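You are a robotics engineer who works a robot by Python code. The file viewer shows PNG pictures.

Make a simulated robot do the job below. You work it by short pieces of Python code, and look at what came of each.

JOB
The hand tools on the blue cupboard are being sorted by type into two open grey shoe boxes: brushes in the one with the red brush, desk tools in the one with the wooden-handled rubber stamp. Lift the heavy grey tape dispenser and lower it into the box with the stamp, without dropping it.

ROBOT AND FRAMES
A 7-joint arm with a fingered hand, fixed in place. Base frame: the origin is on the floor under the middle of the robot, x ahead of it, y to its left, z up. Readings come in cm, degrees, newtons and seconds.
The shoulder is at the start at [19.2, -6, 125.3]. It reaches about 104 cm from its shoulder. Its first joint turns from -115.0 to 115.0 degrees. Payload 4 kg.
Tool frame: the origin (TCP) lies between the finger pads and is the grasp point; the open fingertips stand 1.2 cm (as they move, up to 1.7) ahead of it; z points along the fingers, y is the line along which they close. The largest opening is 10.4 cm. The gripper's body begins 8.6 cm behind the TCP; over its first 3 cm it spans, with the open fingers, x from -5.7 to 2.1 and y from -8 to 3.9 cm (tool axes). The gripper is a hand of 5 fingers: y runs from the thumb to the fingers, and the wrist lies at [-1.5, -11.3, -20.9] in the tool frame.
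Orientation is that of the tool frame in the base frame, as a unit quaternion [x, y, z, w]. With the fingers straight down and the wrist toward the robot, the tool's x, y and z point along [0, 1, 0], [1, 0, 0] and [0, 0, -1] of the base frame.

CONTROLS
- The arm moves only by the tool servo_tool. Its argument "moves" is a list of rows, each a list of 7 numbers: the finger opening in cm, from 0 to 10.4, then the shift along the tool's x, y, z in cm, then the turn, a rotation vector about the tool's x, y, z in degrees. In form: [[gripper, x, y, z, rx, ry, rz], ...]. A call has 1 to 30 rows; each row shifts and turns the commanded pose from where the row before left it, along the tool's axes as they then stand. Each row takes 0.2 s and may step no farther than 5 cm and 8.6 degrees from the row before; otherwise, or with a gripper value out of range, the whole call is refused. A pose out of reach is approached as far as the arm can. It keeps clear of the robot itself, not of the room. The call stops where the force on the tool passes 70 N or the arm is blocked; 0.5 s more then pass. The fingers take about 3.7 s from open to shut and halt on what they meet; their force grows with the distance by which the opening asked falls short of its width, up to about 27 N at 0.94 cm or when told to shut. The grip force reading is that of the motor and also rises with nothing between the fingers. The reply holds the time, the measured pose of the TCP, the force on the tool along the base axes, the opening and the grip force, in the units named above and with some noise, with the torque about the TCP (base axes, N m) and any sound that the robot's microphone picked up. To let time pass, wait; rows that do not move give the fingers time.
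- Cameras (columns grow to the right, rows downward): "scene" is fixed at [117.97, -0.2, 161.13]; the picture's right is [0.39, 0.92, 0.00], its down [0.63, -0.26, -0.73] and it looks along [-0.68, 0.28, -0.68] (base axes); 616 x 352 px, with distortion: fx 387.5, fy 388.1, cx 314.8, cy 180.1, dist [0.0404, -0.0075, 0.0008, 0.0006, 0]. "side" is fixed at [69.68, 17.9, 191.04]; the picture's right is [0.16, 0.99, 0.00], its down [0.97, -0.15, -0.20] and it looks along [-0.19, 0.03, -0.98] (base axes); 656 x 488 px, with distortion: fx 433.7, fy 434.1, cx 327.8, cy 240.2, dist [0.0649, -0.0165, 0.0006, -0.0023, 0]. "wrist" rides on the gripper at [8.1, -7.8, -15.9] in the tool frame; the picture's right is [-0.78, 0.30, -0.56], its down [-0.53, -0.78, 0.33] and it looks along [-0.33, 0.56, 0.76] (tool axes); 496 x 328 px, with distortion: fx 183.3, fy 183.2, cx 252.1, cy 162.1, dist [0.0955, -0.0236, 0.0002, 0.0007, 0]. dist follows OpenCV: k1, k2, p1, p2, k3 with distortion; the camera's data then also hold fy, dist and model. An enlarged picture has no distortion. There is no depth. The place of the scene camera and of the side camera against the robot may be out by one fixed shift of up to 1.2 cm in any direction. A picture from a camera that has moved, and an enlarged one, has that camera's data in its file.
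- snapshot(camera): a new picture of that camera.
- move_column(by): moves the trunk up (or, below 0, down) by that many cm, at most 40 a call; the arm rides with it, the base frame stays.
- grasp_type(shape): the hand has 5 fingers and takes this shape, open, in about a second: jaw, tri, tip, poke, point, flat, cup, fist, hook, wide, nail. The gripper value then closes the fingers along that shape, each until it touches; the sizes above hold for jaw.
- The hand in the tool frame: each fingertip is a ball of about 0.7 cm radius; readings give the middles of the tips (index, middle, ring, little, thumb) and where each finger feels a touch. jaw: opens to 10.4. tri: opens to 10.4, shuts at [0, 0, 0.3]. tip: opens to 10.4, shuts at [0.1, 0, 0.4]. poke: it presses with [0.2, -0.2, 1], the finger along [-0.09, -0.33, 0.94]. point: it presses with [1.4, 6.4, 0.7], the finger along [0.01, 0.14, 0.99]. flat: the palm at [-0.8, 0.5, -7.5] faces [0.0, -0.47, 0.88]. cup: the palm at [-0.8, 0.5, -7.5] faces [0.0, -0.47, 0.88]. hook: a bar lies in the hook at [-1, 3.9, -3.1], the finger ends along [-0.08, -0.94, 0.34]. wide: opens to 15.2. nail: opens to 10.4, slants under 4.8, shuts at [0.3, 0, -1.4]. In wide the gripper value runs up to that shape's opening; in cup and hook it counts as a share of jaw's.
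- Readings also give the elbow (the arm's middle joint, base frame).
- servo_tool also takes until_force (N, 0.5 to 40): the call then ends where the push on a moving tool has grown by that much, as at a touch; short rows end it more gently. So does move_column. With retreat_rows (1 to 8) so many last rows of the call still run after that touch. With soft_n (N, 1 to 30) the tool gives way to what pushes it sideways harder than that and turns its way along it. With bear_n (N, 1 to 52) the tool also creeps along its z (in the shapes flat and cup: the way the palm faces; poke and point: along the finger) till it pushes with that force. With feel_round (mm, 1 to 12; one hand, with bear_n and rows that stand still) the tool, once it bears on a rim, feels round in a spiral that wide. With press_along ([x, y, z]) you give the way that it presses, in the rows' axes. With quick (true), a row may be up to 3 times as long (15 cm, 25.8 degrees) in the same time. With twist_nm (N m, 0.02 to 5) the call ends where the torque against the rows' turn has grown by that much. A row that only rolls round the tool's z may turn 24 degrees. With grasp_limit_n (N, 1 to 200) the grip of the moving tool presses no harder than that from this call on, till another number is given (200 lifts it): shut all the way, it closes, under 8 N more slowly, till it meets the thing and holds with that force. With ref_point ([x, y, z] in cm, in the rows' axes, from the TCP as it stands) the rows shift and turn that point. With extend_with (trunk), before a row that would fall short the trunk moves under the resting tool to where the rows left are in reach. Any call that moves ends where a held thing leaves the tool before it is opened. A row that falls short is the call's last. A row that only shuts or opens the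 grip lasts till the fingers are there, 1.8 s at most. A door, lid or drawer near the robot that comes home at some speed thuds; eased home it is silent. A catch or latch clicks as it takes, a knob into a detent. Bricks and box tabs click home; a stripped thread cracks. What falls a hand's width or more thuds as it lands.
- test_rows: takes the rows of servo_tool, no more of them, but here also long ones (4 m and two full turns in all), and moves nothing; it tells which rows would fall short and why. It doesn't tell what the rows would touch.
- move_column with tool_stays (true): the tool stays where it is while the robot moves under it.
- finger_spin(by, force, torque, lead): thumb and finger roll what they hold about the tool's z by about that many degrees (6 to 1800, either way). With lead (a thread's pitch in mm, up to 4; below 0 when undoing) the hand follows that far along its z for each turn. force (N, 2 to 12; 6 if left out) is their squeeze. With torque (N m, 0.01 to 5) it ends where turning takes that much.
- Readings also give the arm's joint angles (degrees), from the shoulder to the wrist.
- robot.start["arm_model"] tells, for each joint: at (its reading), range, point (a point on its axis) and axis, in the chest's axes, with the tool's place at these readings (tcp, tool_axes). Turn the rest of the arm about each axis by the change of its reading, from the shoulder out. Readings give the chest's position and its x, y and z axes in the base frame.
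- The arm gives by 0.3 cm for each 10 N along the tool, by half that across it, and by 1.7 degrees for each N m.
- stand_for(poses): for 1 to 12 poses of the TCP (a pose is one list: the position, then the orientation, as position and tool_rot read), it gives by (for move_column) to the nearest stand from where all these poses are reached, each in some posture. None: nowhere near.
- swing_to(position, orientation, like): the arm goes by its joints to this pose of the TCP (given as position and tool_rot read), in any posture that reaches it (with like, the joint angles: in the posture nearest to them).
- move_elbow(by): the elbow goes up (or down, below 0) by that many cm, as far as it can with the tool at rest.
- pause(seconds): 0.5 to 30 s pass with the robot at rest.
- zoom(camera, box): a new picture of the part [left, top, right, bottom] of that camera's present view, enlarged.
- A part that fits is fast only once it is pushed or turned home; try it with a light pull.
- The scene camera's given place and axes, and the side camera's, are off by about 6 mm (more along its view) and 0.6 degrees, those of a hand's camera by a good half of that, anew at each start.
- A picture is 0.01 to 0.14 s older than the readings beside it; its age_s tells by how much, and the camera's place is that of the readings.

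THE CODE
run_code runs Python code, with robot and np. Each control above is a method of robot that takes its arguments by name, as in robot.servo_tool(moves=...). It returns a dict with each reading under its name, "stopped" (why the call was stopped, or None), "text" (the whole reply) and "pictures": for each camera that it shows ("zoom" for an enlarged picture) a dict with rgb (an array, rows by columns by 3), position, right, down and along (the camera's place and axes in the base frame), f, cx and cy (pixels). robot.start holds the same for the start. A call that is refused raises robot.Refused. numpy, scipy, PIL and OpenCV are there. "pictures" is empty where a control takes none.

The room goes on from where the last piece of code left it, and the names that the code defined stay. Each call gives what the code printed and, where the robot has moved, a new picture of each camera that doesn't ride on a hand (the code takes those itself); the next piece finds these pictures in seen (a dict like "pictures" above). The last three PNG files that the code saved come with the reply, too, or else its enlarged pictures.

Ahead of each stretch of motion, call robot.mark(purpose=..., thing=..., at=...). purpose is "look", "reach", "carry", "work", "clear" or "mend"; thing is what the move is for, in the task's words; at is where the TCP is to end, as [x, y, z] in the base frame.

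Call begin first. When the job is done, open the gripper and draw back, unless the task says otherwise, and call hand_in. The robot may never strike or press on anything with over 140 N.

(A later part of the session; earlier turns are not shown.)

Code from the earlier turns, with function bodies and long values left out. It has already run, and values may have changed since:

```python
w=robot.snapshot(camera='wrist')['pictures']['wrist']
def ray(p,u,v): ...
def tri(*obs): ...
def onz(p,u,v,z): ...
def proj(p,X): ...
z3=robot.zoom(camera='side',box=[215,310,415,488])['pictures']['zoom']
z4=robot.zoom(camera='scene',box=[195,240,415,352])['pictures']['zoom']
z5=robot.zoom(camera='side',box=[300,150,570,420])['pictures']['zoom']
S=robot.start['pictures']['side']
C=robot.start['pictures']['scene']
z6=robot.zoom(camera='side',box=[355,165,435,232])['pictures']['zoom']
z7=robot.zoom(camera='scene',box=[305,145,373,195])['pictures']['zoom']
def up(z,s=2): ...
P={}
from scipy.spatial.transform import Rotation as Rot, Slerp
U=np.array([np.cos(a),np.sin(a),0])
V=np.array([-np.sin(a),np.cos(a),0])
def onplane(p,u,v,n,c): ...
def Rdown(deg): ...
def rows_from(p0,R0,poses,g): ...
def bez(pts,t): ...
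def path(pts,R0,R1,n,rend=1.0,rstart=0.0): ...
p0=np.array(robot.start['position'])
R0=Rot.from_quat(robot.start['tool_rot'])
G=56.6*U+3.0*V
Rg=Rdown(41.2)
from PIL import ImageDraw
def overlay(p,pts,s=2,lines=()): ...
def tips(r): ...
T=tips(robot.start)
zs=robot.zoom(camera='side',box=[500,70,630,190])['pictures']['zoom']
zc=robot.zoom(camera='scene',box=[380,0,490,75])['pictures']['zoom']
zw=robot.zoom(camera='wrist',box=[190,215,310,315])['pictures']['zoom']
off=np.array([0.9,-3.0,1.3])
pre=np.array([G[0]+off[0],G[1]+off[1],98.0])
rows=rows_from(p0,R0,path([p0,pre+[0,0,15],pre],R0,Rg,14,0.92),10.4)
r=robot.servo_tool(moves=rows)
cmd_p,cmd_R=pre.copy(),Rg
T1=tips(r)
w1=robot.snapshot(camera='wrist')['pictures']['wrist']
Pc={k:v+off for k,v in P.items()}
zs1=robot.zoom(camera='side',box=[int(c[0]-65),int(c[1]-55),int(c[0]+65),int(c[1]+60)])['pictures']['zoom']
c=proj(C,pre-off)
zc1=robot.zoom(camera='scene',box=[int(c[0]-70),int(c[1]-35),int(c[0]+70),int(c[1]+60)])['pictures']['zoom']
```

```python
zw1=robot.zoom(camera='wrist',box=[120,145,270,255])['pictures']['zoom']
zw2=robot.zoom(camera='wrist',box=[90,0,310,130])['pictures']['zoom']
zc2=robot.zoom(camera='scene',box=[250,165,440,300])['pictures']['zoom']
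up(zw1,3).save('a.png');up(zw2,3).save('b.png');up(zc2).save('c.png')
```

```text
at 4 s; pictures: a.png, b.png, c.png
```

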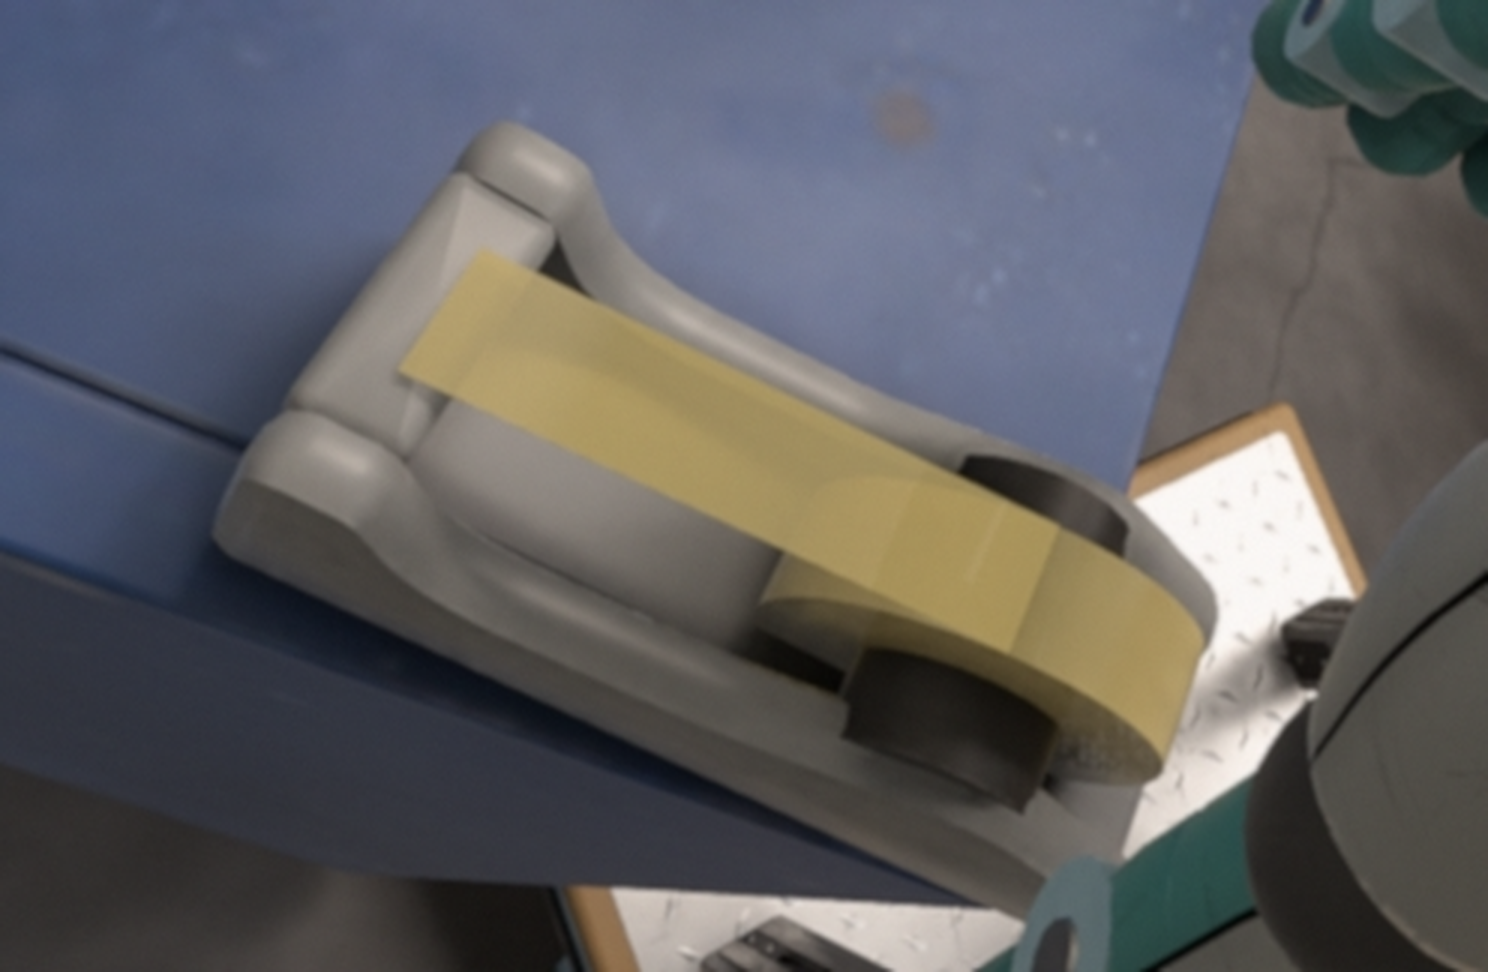

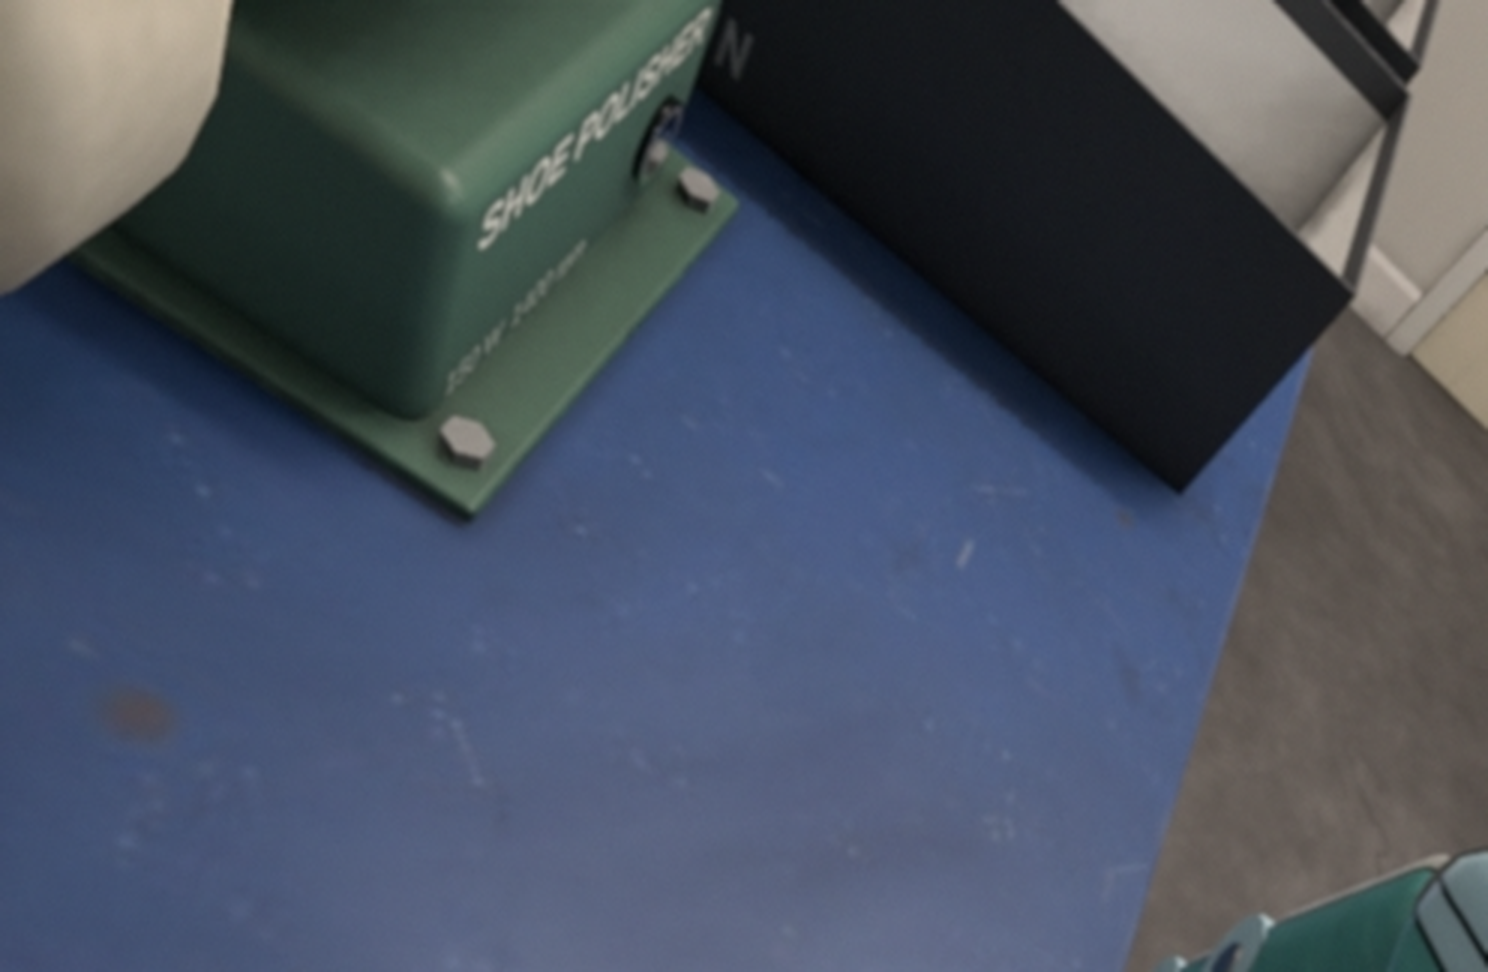

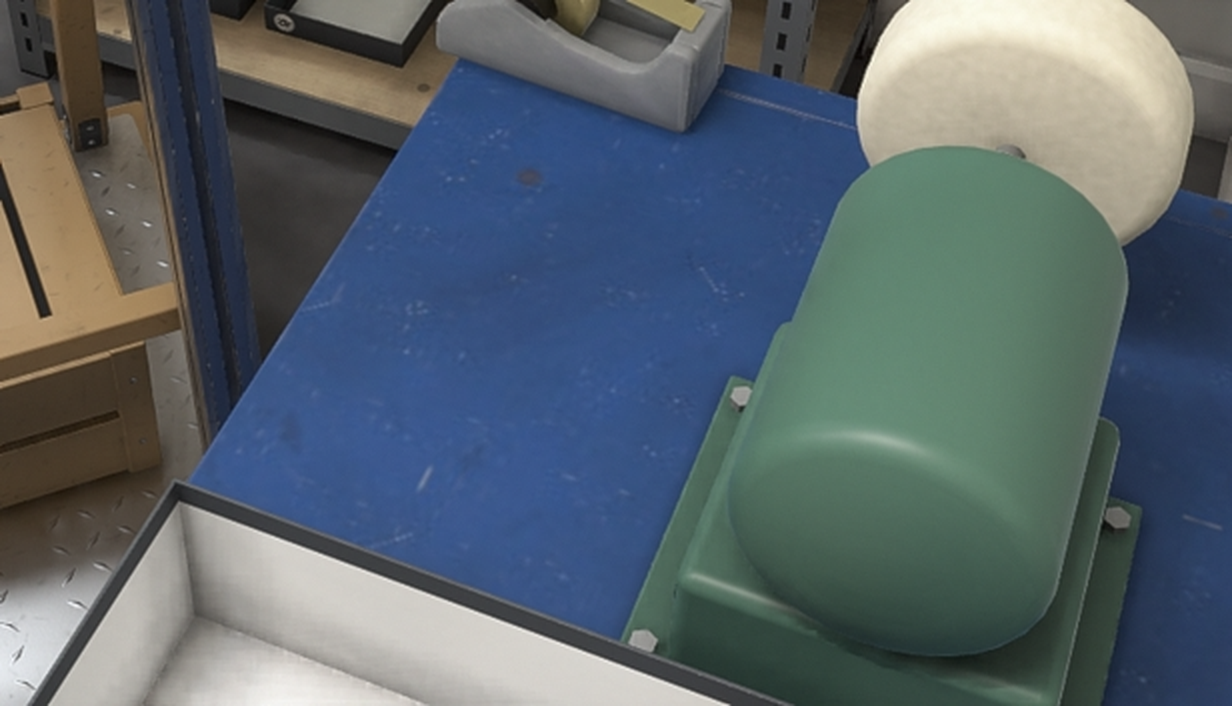

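```python
from scipy.optimize import least_squares
def o(p,cam,u,v,s=1,sig=1.0): return (p,cam,(u+0.5)/s-0.5,(v+0.5)/s-0.5,sig)
OBS={
'ten':[o(z6,'s',933,725,2,1.5),o(z7,'c',903,367,2,1.5),o(zw1,'w',484,248,3,1.5)],
'tef':[o(z6,'s',1003,638,2,1.5),o(z7,'c',939,313,2,1.5),o(zw1,'w',397,371,3,1.5)],
'ttn':[o(z6,'s',527,371,2,1.5),o(z7,'c',508,179,2,1.5),o(zw1,'w',1060,526,3,1.5)],
'ttf':[o(z6,'s',599,287,2,1.5),o(z7,'c',548,125,2,1.5),o(zw1,'w',1008,654,3,1.5)],
'spot':[o(zs1,'s',409,889,2,1.5),o(zc2,'c',529,177,2,1),o(zw1,'w',903,120,3,1.5)],
'spot2':[o(z5,'s',317,218,1,1),o(zw2,'w',137,714,3,1.5)],
'bolt1':[o(z5,'s',264,277,1,1),o(zc2,'c',741,396,2,1),o(zw2,'w',467,438,3,1)],
'bolt2':[o(z3,'s',465,118,1,1),o(zc2,'c',643,639,2,1),o(zw2,'w',699,186,3,1)],
'A':[o(z3,'s',240,43),o(zc2,'c',176,481,2),o(zw2,'w',1354,295,3)],
'B':[o(z3,'s',531,263),o(z4,'c',545,199)],
'D':[o(z3,'s',110,220),o(z4,'c',61,258),o(zw2,'w',1409,93,3)],
'Abot':[o(z3,'s',251,43,1,2),o(zw2,'w',1181,493,3)],
'scr':[o(zc2,'c',425,478,2),o(zw2,'w',965,553,3)],
'corner':[o(z5,'s',539,262),o(C,'c',499,214,1,1),o(w,'w',557,373,3,0.7)],
'knob':[o(z3,'s',435,308),o(z4,'c',457,296)],
'dbc':[o(z6,'s',838,911,2,3),o(z7,'c',874,640,2,3)],
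}
KN=[(T[3],o(zs,'s',476,746,2,6)),(T[3],o(zc,'c',588,487,2,5)),(T[2],o(zs,'s',507,785,2,6)),(T[2],o(zc,'c',636,565,2,5)),(T[1],o(zc,'c',692,570,2,5)),
(T1[0],o(zs1,'s',478,652,2,5)),(T1[3],o(zs1,'s',335,500,2,5)),(T1[0],o(zc1,'c',543,373,2,4)),(T1[3],o(zc1,'c',414,280,2,4)),(T1[1],o(zc1,'c',494,366,2,4))]
names=list(OBS)
def adj(p,cam,x):
    q=dict(p);M=np.c_[p['right'],p['down'],p['along']]
    i={'s':0,'c':6,'w':12}[cam]
    q['position']=np.array(p['position'])+M@x[i:i+3]+(x[18:21] if cam!='w' else 0)
    M2=M@Rot.from_rotvec(x[i+3:i+6],degrees=True).as_matrix()
    q['right'],q['down'],q['along']=M2.T
    return q
def res(x,usek=True):
    r=[]
    for j,n in enumerate(names):
        X=x[22+3*j:25+3*j]
        for p,cam,u,v,s in OBS[n]: r+=list((proj(adj(p,cam,x),X)-[u,v])/s)
        if n in('spot','spot2','Abot','scr','corner'): r.append((X[2]-x[21])/0.08)
    if usek:
        for X,(p,cam,u,v,s) in KN: r+=list((proj(adj(p,cam,x),X)-[u,v])/s)
    r+=list(x[:21]/np.array([.5,.5,.9,.5,.5,.5]*2+[.3,.3,.4,.3,.3,.3]+[.6]*3))
    return np.array(r)
x0=np.r_[np.zeros(21),83,np.concatenate([tri(*[(p,u,v) for p,c,u,v,s in OBS[n]])[0] for n in names])]
for usek in (False,True):
    sol=least_squares(res,x0,args=(usek,));x=sol.x
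    print('cost',sol.cost,'cams',x[:21].round(2),'table',x[21].round(2))
    Q={n:x[22+3*j:25+3*j] for j,n in enumerate(names)}
    for n in names: print(n,Q[n].round(2),round(Q[n]@U,2),round(Q[n]@V,2))
print(res(x).round(1))
```

```text
cost 10.30974916477606 cams [ 0.15  0.25  0.2  -0.36 -0.53 -0.08 -0.18 -0.2   0.5   0.39 -0.53 -0.8
  0.18 -0.19  0.32 -0.12 -0.05  0.24 -0.06  0.06 -0.1 ] table 85.72
ten [47.71 41.16 91.3 ] 63.0 -0.46
tef [46.46 42.59 91.22] 63.0 1.44
ttn [41.28 35.55 92.77] 54.47 -0.44
ttf [40.04 36.97 92.74] 54.47 1.45
spot [49.32 31.4  85.68] 57.79 -8.86
spot2 [60.45 42.97 85.72] 73.79 -7.49
bolt1 [67.04 34.49 86.76] 73.16 -18.21
bolt2 [76.97 24.59 86.85] 74.11 -32.2
A [68.26  7.87 95.16] 56.54 -39.04
B [87.45 27.08 95.35] 83.64 -37.22
D [79.67 -3.46 95.25] 57.66 -55.08
Abot [68.3   7.74 85.75] 56.49 -39.17
scr [65.22 19.47 85.72] 61.89 -28.31
corner [70.7  70.58 85.71] 99.69 6.54
knob [90.06 19.57 92.42] 80.65 -44.6
dbc [49.4  40.22 85.79] 63.66 -2.27
cost 14.632351824581436 cams [ 0.06  0.24  0.87 -0.42 -0.43 -0.08 -0.19 -0.14  1.08  0.37 -0.48 -0.82
 -0.01 -0.02  0.86 -0.27 -0.06  0.2  -0.28 -0.03 -0.62] table 85.21
ten [47.61 41.02 90.76] 62.84 -0.5
tef [46.37 42.45 90.68] 62.84 1.4
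ttn [41.22 35.44 92.23] 54.36 -0.48
ttf [39.98 36.86 92.19] 54.36 1.4
spot [49.2  31.33 85.17] 57.66 -8.84
spot2 [60.29 42.84 85.21] 73.58 -7.47
bolt1 [66.82 34.4  86.25] 72.93 -18.13
bolt2 [76.68 24.55 86.32] 73.87 -32.03
A [68.02  7.93 94.59] 56.4 -38.83
B [87.09 27.02 94.78] 83.33 -37.04
D [79.34 -3.34 94.65] 57.5 -54.77
Abot [68.05  7.81 85.24] 56.35 -38.94
scr [65.   19.46 85.21] 61.73 -28.17
corner [70.48 70.32 85.2 ] 99.35 6.48
knob [89.68 19.55 91.87] 80.36 -44.36
dbc [49.29 40.1  85.28] 63.5 -2.3
[-0.5  0.2  0.  -0.4 -0.5  0.1 -0.1  0.3  0.2 -0.2  0.1  0.3  0.3  0.3
 -0.6 -0.2 -0.2  0.1  0.5 -0.4 -0.4  0.4  0.1 -0.4  0.5 -0.1  0.1 -0.1
  0.6 -0.3 -0.4 -0.6 -0.1 -0.3 -0.1  0.  -0.2 -0.2  1.2  0.1  0.7  0.2
  0.5 -0.7 -0.1  0.7  0.4 -0.3 -0.5  0.   0.1 -0.3 -0.6 -0.1  0.4  0.1
 -0.4  0.  -0.1  0.3  0.2 -0.1  0.2  0.4 -0.5  0.2 -0.6  0.4  0.4  0.1
  0.1  0.1  0.1  0.1 -0.1  0.1 -0.3 -0.3 -0.  -0.4 -0.1  0.1  0.  -0.1
  0.  -0.4 -0.1  0.5 -0.  -0.4  0.3  0.4  0.6 -0.7 -0.1 -0.5  0.  -0.2
 -0.2  0.4 -0.5  0.7 -0.1 -0.3  0.4  0.2  0.4  0.2 -0.1  0.1  0.5  1.
 -0.8 -0.9 -0.2 -0.4 -0.3  1.2  0.7 -1.  -1.6 -0.  -0.1  2.1 -0.9 -0.2
  0.7 -0.5 -0.  -1. ]
at 4 s; pictures: none, as the robot has not moved
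```

```python
G=56.5*U+0.45*V;print(G)
ub=Q['B']-Q['A'];ub[2]=0;Lb=np.linalg.norm(ub);ub/=Lb
vb=Q['D']-Q['A'];vb[2]=0;Wb=np.linalg.norm(vb);vb/=Wb
print(Lb,Wb,np.degrees(np.arctan2(ub[1],ub[0])),np.degrees(np.arctan2(vb[1],vb[0])))
z3a=adj(z3,'s',x)
for uv in [(412,255),(391,287),(452,335),(473,302)]:
    X=onz(z3a,*uv,87.3)-Q['A'];print(round(X@ub,1),round(X@vb,1))
PL=Q['A']+10.3*ub+8.4*vb;PL[2]=0;print(PL)
Rb=Rdown(45)
poses=[(G+[0,0,93],Rg),(G+[0,0,87.6],Rg),(G+[0,0,100],Rg),((G+PL)/2+[0,0,103],Rg),(PL+[0,0,102],Rb),(PL+[0,0,87.8],Rb)]
print(robot.test_rows(moves=rows_from(cmd_p,cmd_R,poses,10.4))['text'])
print(robot.test_rows(moves=rows_from(cmd_p,cmd_R,poses[:2],10.4))['text'])
```

```text
[42.2150321  37.55454121  0.        ]
26.988608891571516 15.974758432483588 45.01884217584747 -44.85822849081014
20.5 5.6
20.5 8.5
26.5 8.6
26.4 5.6
[81.25030937  9.2919783   0.        ]
every row is in reach
fingertips at the last pose, as now bent (base frame): [[85.7, 5.6, 87.5], [84.5, 4.3, 87.4], [83.3, 3.1, 87.8], [82.1, 2.2, 89.7], [77.0, 13.5, 87.6]]
every row is in reach
fingertips at the last pose, as now bent (base frame): [[46.4, 33.6, 87.4], [45.1, 32.4, 87.3], [43.9, 31.2, 87.7], [42.6, 30.4, 89.6], [38.2, 42.0, 87.5]]
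at 4 s; pictures: scene, side
```

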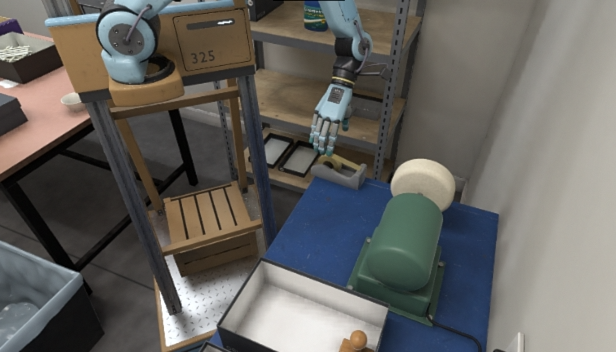

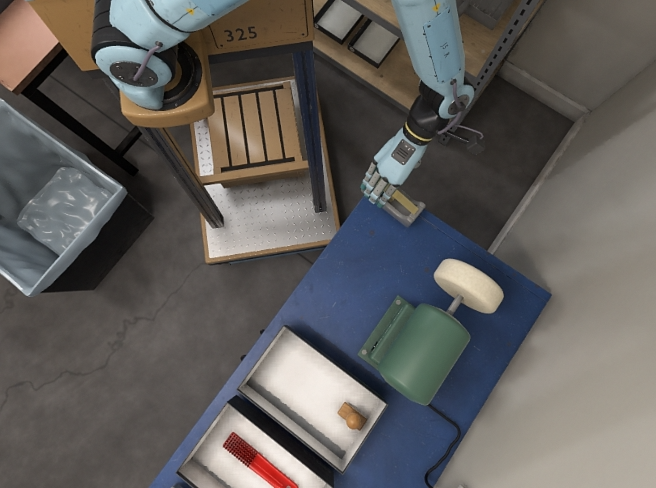

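```python
tgt=G+[0,0,88.8]
robot.mark(purpose='reach',thing='grey tape dispenser',at=[float(G[0]),float(G[1]),87.7])
rows=rows_from(cmd_p,cmd_R,path([cmd_p,G+[0,0,95.5],tgt],Rg,Rg,8),np.linspace(10.4,9.2,8))
r=robot.servo_tool(moves=rows);print(r['text'])
cmd_p=tgt.copy();r2=r;T2=tips(r)
w2=robot.snapshot(camera='wrist')['pictures']['wrist']
zw3=robot.zoom(camera='wrist',box=[130,120,370,300])['pictures']['zoom']
overlay(adj(zw3,'w',x),[*Q.values(),*T2],3).save('a.png')
zs2=robot.zoom(camera='side',box=[335,140,455,240])['pictures']['zoom']
zc3=robot.zoom(camera='scene',box=[280,130,395,205])['pictures']['zoom']
overlay(adj(zs2,'s',x),T2).save('b.png');overlay(adj(zc3,'c',x),T2).save('c.png')
```

```text
time_s: 6.1
position: [41.95, 37.4, 88.85]
tool_rot: [0.936, 0.352, 0.001, -0.002]
wrist_force: [-0.3, -0.6, -0.1]
torque: [0.0, -0.02, 0.03]
width: 9.13
gripper_force: 0.1
shape: jaw
fingertips: [[0.62, 5.32, 0.48], [-1.11, 5.29, 0.41], [-2.78, 5.39, 0.02], [-4.31, 5.34, -1.73], [0.0, -5.42, 0.28]]
joint angles: [-80.7, 57.9, -8.0, 105.4, -34.2, 44.2, 154.5]
elbow: [26.08, 31.37, 144.45]
joints allow a turn about the tool's z of: [120.0, -40.0]
trunk travel left (down, up): [-78.8, 12.2]
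chest position: [19.32, 0.13, 125.32]
chest axes: [[1.0, 0.0, -0.0005], [0.0, 1.0, -0.0009], [0.0005, 0.0009, 1.0]]
at 6 s; pictures: scene, side, a.png, b.png, c.png
```

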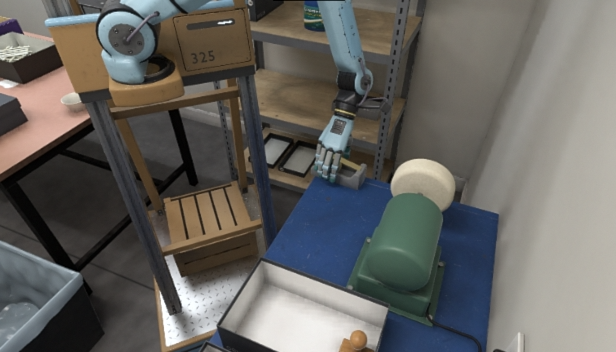

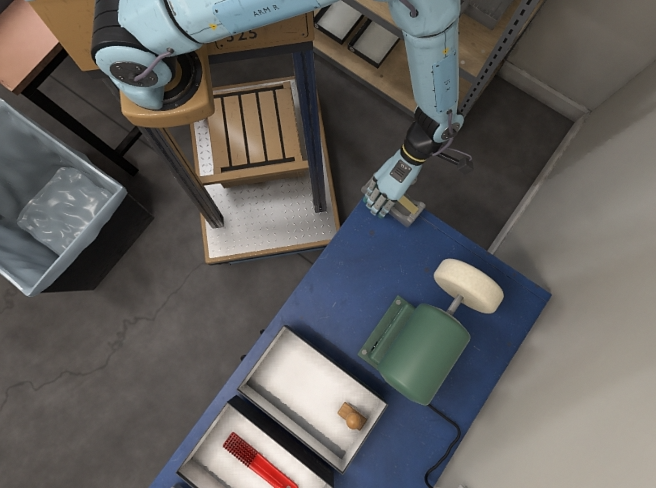

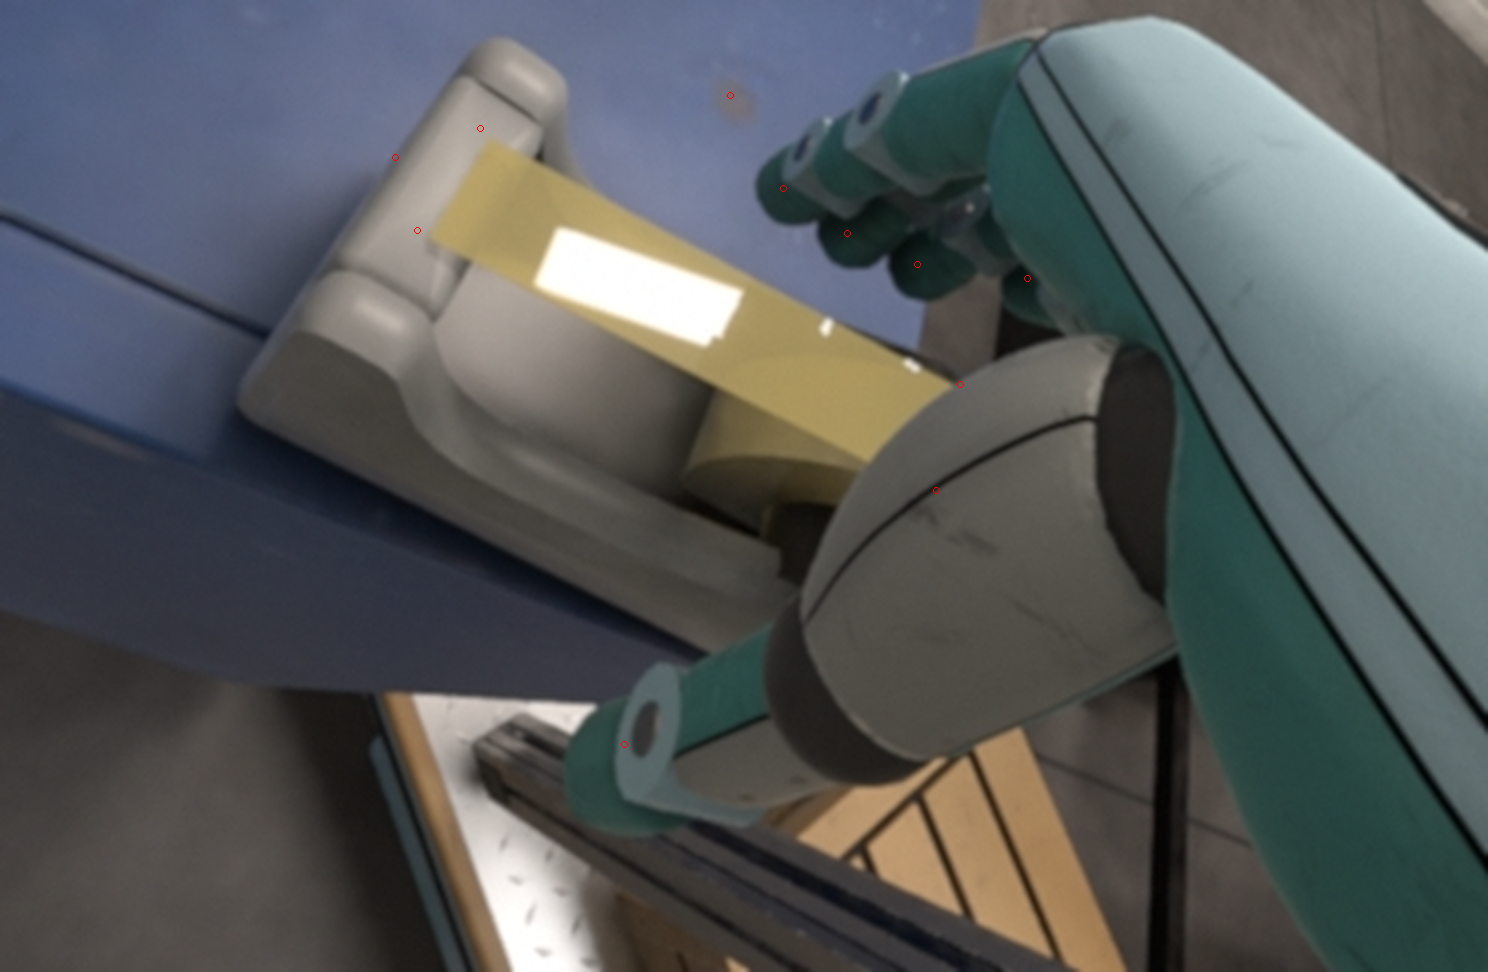

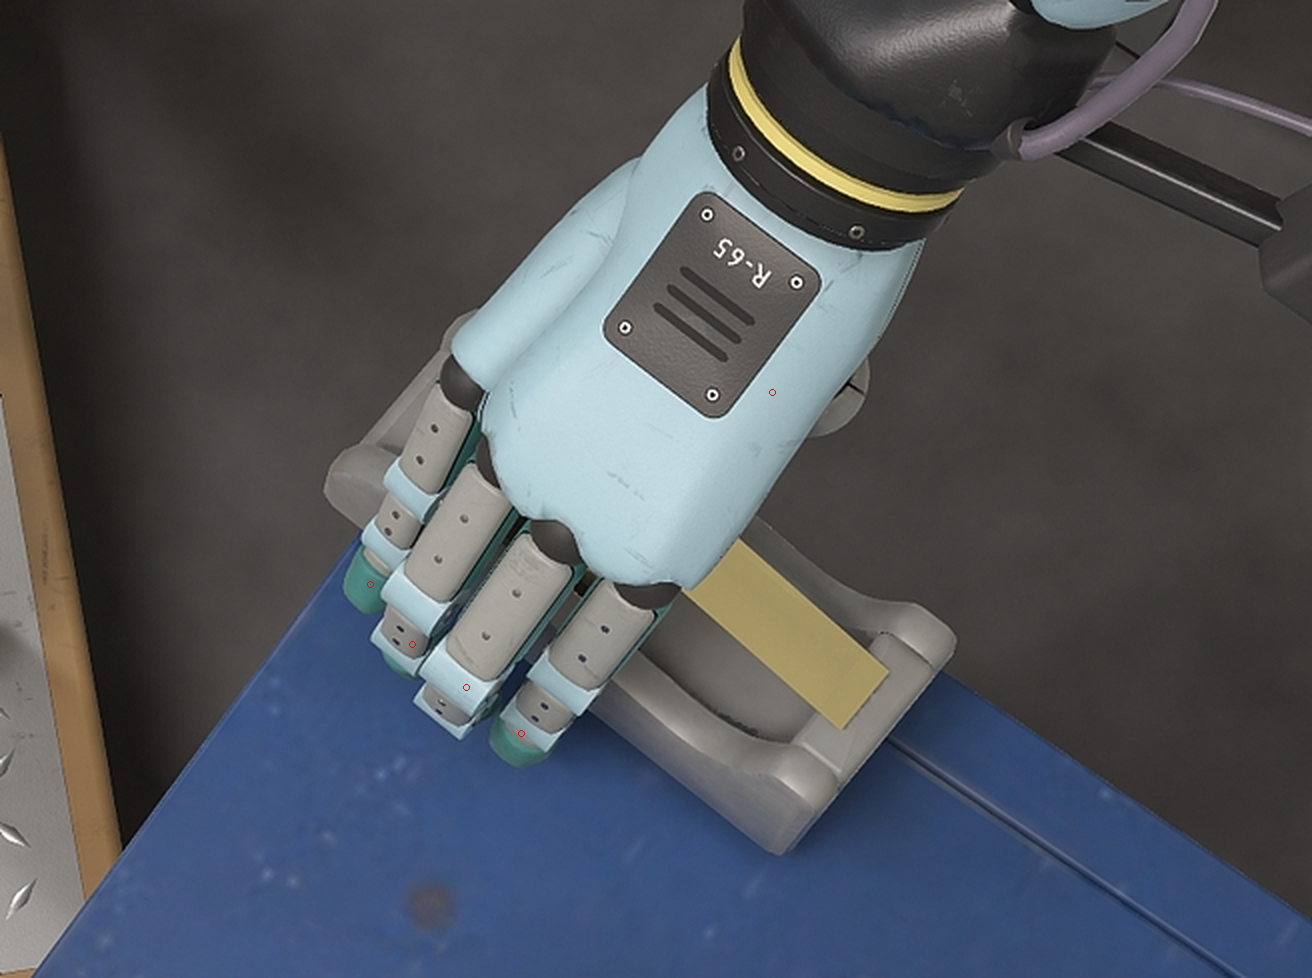

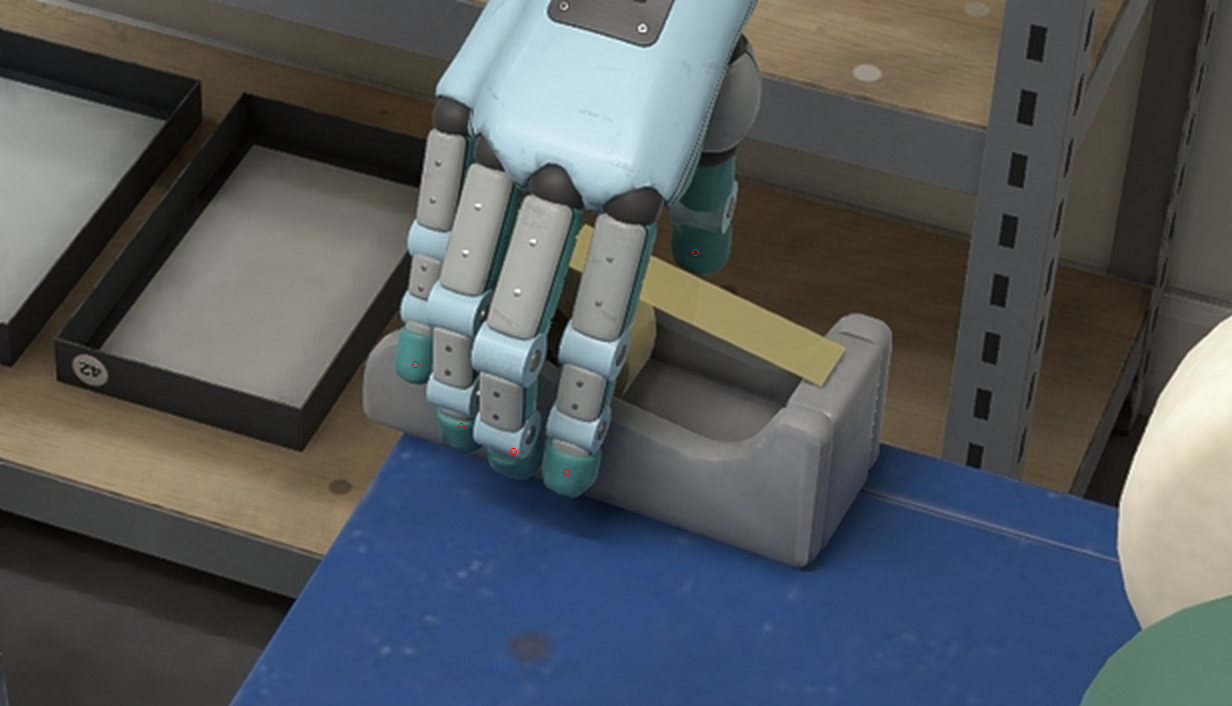

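```python
OBS['ten'].append(o(zw3,'w',490,139,3,1.2));OBS['tef'].append(o(zw3,'w',429,240,3,1.2));OBS['spot'].append(o(zw3,'w',736,102,3,1.5))
KN+= [(T2[0],o(zw3,'w',787,190,3,3)),(T2[1],o(zw3,'w',852,235,3,3)),(T2[2],o(zw3,'w',922,267,3,3)),(T2[0],o(zc3,'c',570,473,2,3)),(T2[3],o(zc3,'c',414,363,2,3)),(T2[3],o(zs2,'s',367,588,2,4)),(T2[0],o(zs2,'s',518,740,2,4))]
sol=least_squares(res,x);x=sol.x
print('cost',sol.cost,'cams',x[:21].round(2),'table',x[21].round(2))
Q={n:x[22+3*j:25+3*j] for j,n in enumerate(names)}
for n in names: print(n,Q[n].round(2),round(Q[n]@U,2),round(Q[n]@V,2))
print('tcp',np.array(r2['position'])@U,np.array(r2['position'])@V)
z7a=adj(z7,'c',x);vn=(Q['ten']@V+Q['tef']@V)/2-2.85
for uv in [(218,400),(222,330),(270,303),(390,293),(450,325),(550,405),(650,455),(740,480),(800,465),(840,425),(895,455),(875,635),(560,535),(276,438)]:
    X=onplane(z7a,uv[0]/2,uv[1]/2,V,vn);print(uv,round(X@U,2),round(X[2],2))
```

```text
cost 21.67692657219962 cams [ 0.15  0.31  0.98 -0.32 -0.55 -0.14 -0.16 -0.15  1.22  0.43 -0.61 -0.82
 -0.18 -0.13  0.79 -0.49  0.26 -0.12 -0.21  0.15 -0.72] table 85.2
ten [47.54 41.04 90.73] 62.8 -0.43
tef [46.29 42.46 90.66] 62.8 1.45
ttn [41.19 35.46 92.24] 54.35 -0.45
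ttf [39.95 36.87 92.2 ] 54.34 1.43
spot [49.12 31.35 85.17] 57.6 -8.77
spot2 [60.17 42.88 85.2 ] 73.51 -7.37
bolt1 [66.71 34.46 86.19] 72.89 -18.01
bolt2 [76.56 24.64 86.23] 73.83 -31.88
A [67.98  8.05 94.59] 56.45 -38.72
B [86.98 27.13 94.7 ] 83.31 -36.88
D [79.29 -3.19 94.62] 57.56 -54.63
Abot [67.97  7.9  85.24] 56.34 -38.83
scr [64.92 19.53 85.2 ] 61.71 -28.06
corner [70.33 70.2  85.21] 99.16 6.5
knob [89.57 19.68 91.79] 80.35 -44.19
dbc [49.21 40.11 85.27] 63.45 -2.23
tcp 56.19879123661429 0.5082947407214438
(218, 400) 48.97 85.77
(222, 330) 49.07 87.69
(270, 303) 50.15 88.83
(390, 293) 52.8 90.11
(450, 325) 54.11 89.8
(550, 405) 56.32 88.6
(650, 455) 58.49 88.18
(740, 480) 60.4 88.31
(800, 465) 61.59 89.2
(840, 425) 62.32 90.52
(895, 455) 63.47 90.23
(875, 635) 63.46 85.49
(560, 535) 56.68 85.28
(276, 438) 50.3 85.27
at 6 s; pictures: none, as the robot has not moved
```

```python
rows=[[8.6,0.03,0,0.5,0,0,0],[8.0,0.04,0,0.6,0,0,0],[7.4,0.03,0,0.35,0,0,0],[0,0,0,0,0,0,0],[0,0,0,0,0,0,0],[0,0,0,0,0,0,0]]
r=robot.servo_tool(moves=rows);print(r['text'])
cmd_p=cmd_p+Rg.apply([0.1,0,1.45]);r3=r;T3=tips(r)
zw4=robot.zoom(camera='wrist',box=[130,120,370,300])['pictures']['zoom']
overlay(adj(zw4,'w',x),[Q['ten'],Q['tef'],*T3],2).save('a.png')
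zc4=robot.zoom(camera='scene',box=[280,130,395,205])['pictures']['zoom']
overlay(adj(zc4,'c',x),T3).save('b.png')
```

```text
time_s: 9.0
position: [42.21, 37.57, 87.38]
tool_rot: [0.935, 0.354, 0.0, -0.003]
wrist_force: [0.9, -1.7, 0.3]
mean force: [1.1, -0.95, -0.01]
torque: [0.15, -0.01, 0.17]
width: 4.78
gripper_force: 26.8
shape: jaw
fingertips: [[0.51, 3.31, 0.36], [-1.17, 3.39, 0.44], [-2.79, 3.34, 0.0], [-4.33, 3.25, -1.21], [0.05, -3.33, 0.32]]
touch: [[0.59, 2.84, 0.38], [-1.18, 2.89, 0.34], [-2.73, 2.95, -0.06], [-4.33, 2.91, -1.17], [0.1, -2.87, 0.2]]
joint angles: [-80.8, 59.7, -8.3, 104.6, -34.4, 43.1, 154.8]
elbow: [26.02, 32.14, 142.99]
joints allow a turn about the tool's z of: [120.0, -40.0]
trunk travel left (down, up): [-78.8, 12.2]
chest position: [19.33, 0.13, 125.32]
chest axes: [[1.0, 0.0, -0.0006], [0.0, 1.0, -0.0008], [0.0006, 0.0008, 1.0]]
at 9 s; pictures: scene, side, a.png, b.png
```

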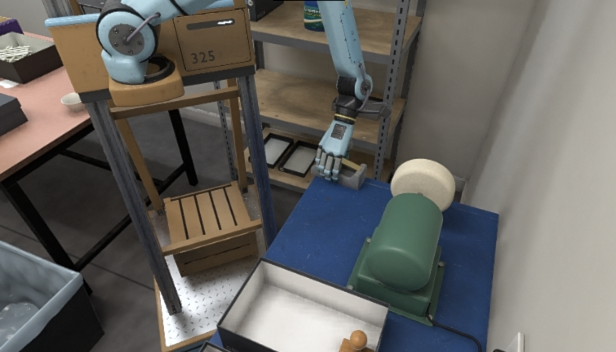

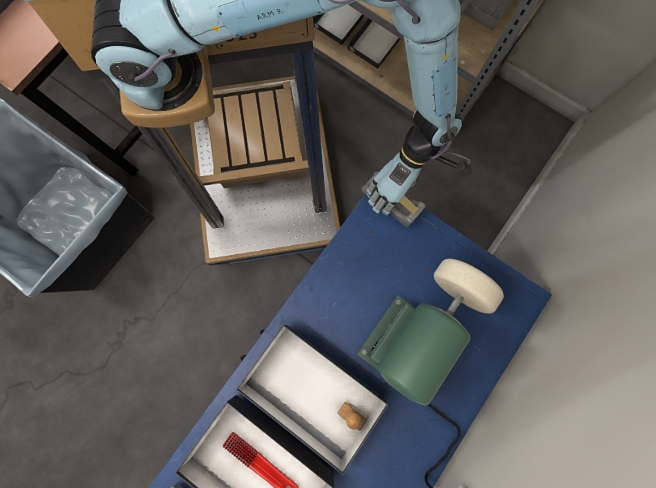

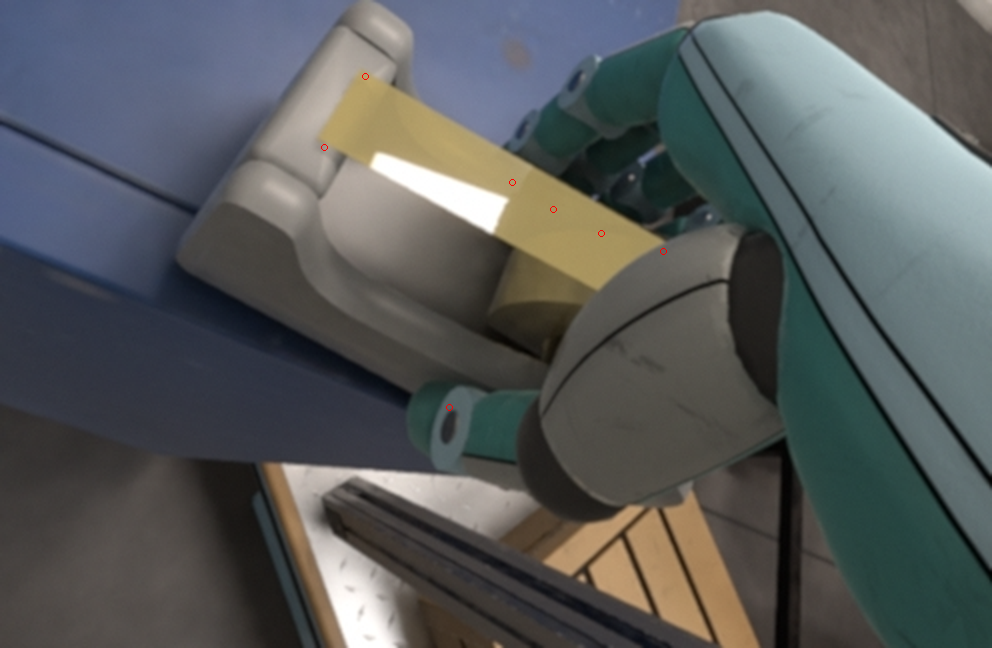

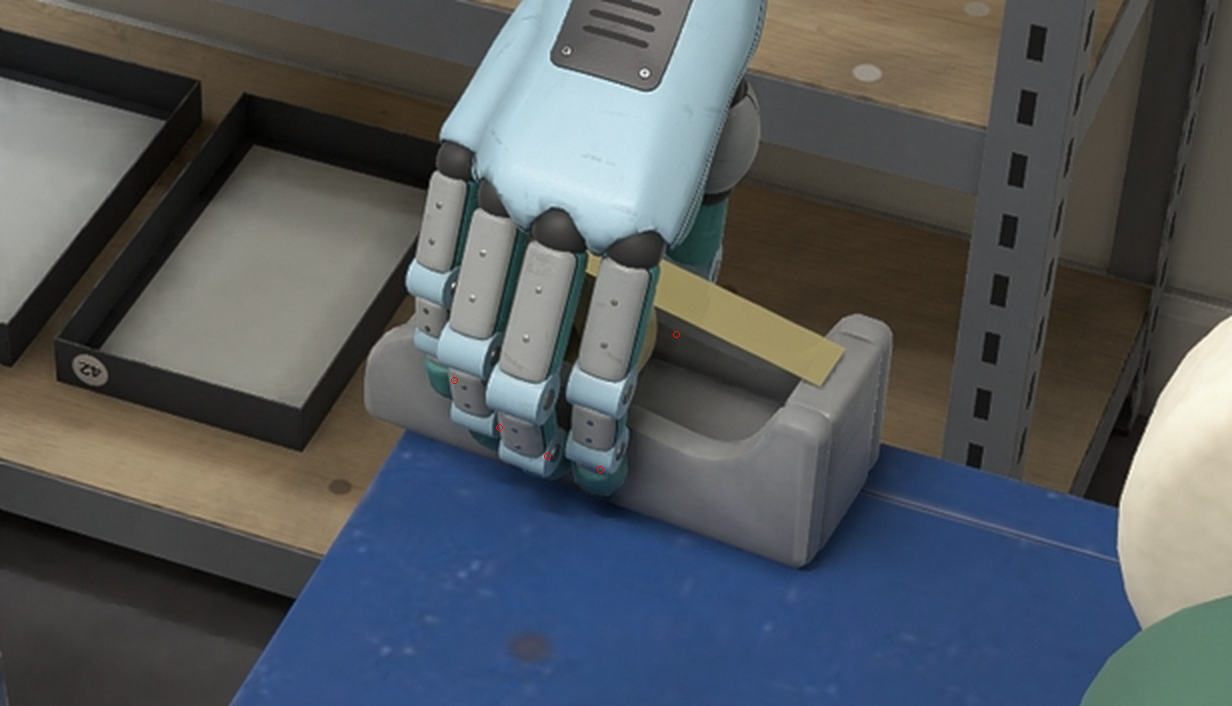

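```python
ub=Q['B']-Q['A'];ub[2]=0;Lb=np.linalg.norm(ub);ub/=Lb
vb=Q['D']-Q['A'];vb[2]=0;Wb=np.linalg.norm(vb);vb/=Wb
PL=Q['A']+10.3*ub+8.4*vb;PL[2]=0
robot.mark(purpose='carry',thing='grey tape dispenser',at=[float(PL[0]),float(PL[1]),87.7])
rows=[[0,0,0,-d,0,0,0] for d in (0.2,0.35,0.5,0.6,0.6,0.35)]
r=robot.servo_tool(moves=rows);print(r['text'])
cmd_p=cmd_p+[0,0,2.6];r4=r;T4=tips(r)
zw5=robot.zoom(camera='wrist',box=[130,120,370,300])['pictures']['zoom']
up(zw5,2).save('a.png')
zc5=robot.zoom(camera='scene',box=[280,130,395,205])['pictures']['zoom']
up(zc5).save('b.png')
```

```text
time_s: 10.8
position: [42.24, 37.54, 90.05]
tool_rot: [0.936, 0.352, 0.0, -0.002]
wrist_force: [1.0, 0.3, -6.7]
torque: [-0.03, -0.01, 0.0]
width: 4.55
gripper_force: 27.6
shape: jaw
fingertips: [[0.51, 3.31, 0.36], [-1.11, 3.29, 0.41], [-2.84, 3.18, 0.07], [-4.33, 3.11, -1.21], [0.23, -3.43, 0.31]]
touch: [[0.48, 2.91, 0.44], [-1.11, 2.84, 0.36], [-2.71, 2.71, -0.03], [-4.29, 2.57, -1.21], [0.0, -2.91, 0.3]]
joint angles: [-80.8, 56.5, -8.4, 105.9, -33.7, 44.8, 153.5]
elbow: [25.7, 31.18, 145.38]
joints allow a turn about the tool's z of: [120.0, -30.0]
trunk travel left (down, up): [-78.8, 12.2]
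chest position: [19.34, 0.14, 125.32]
chest axes: [[1.0, 0.0, -0.0006], [0.0, 1.0, -0.001], [0.0006, 0.001, 1.0]]
at 11 s; pictures: scene, side, a.png, b.png
```

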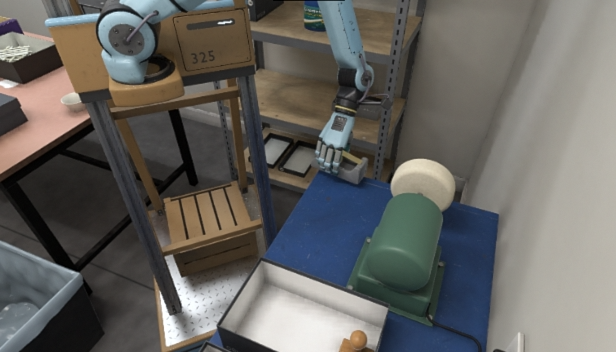

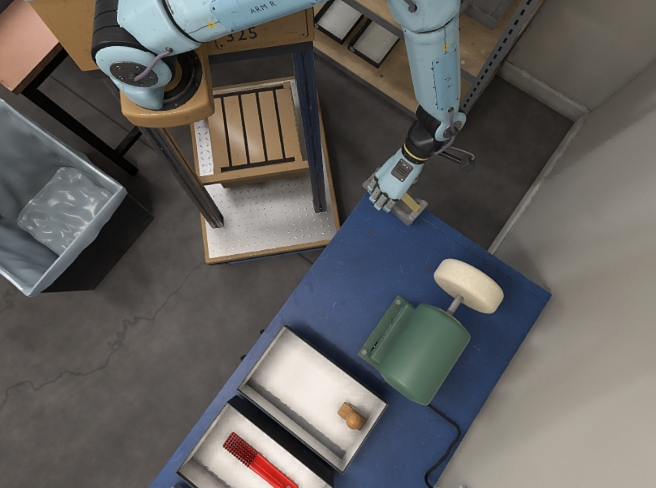

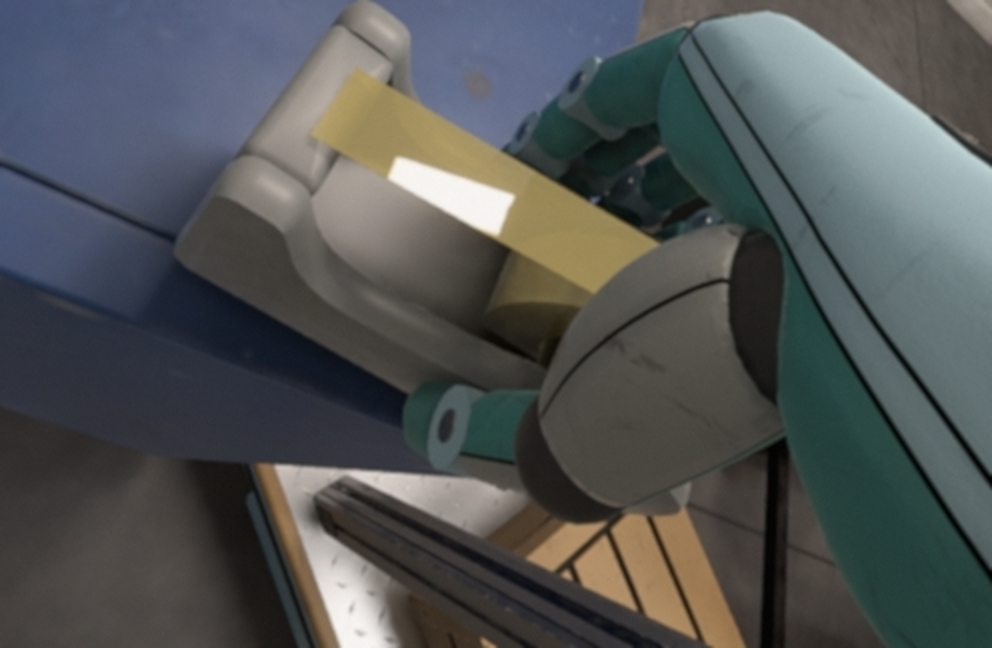

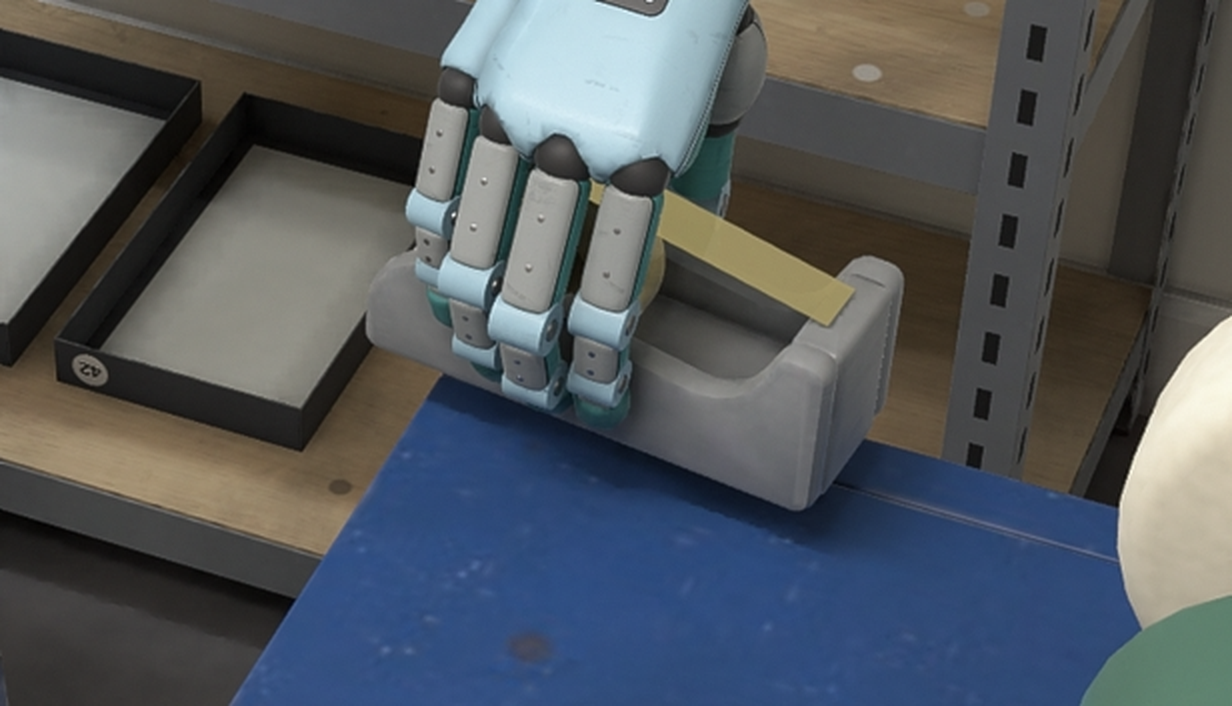

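```python
zs6=robot.zoom(camera='side',box=[350,100,510,240])['pictures']['zoom']
zc6=robot.zoom(camera='scene',box=[290,60,440,190])['pictures']['zoom']
zs7=robot.zoom(camera='side',box=[330,245,530,430])['pictures']['zoom']
up(zs6).save('a.png');up(zc6).save('b.png');up(zs7).save('c.png')
```

```text
at 11 s; pictures: a.png, b.png, c.png
```

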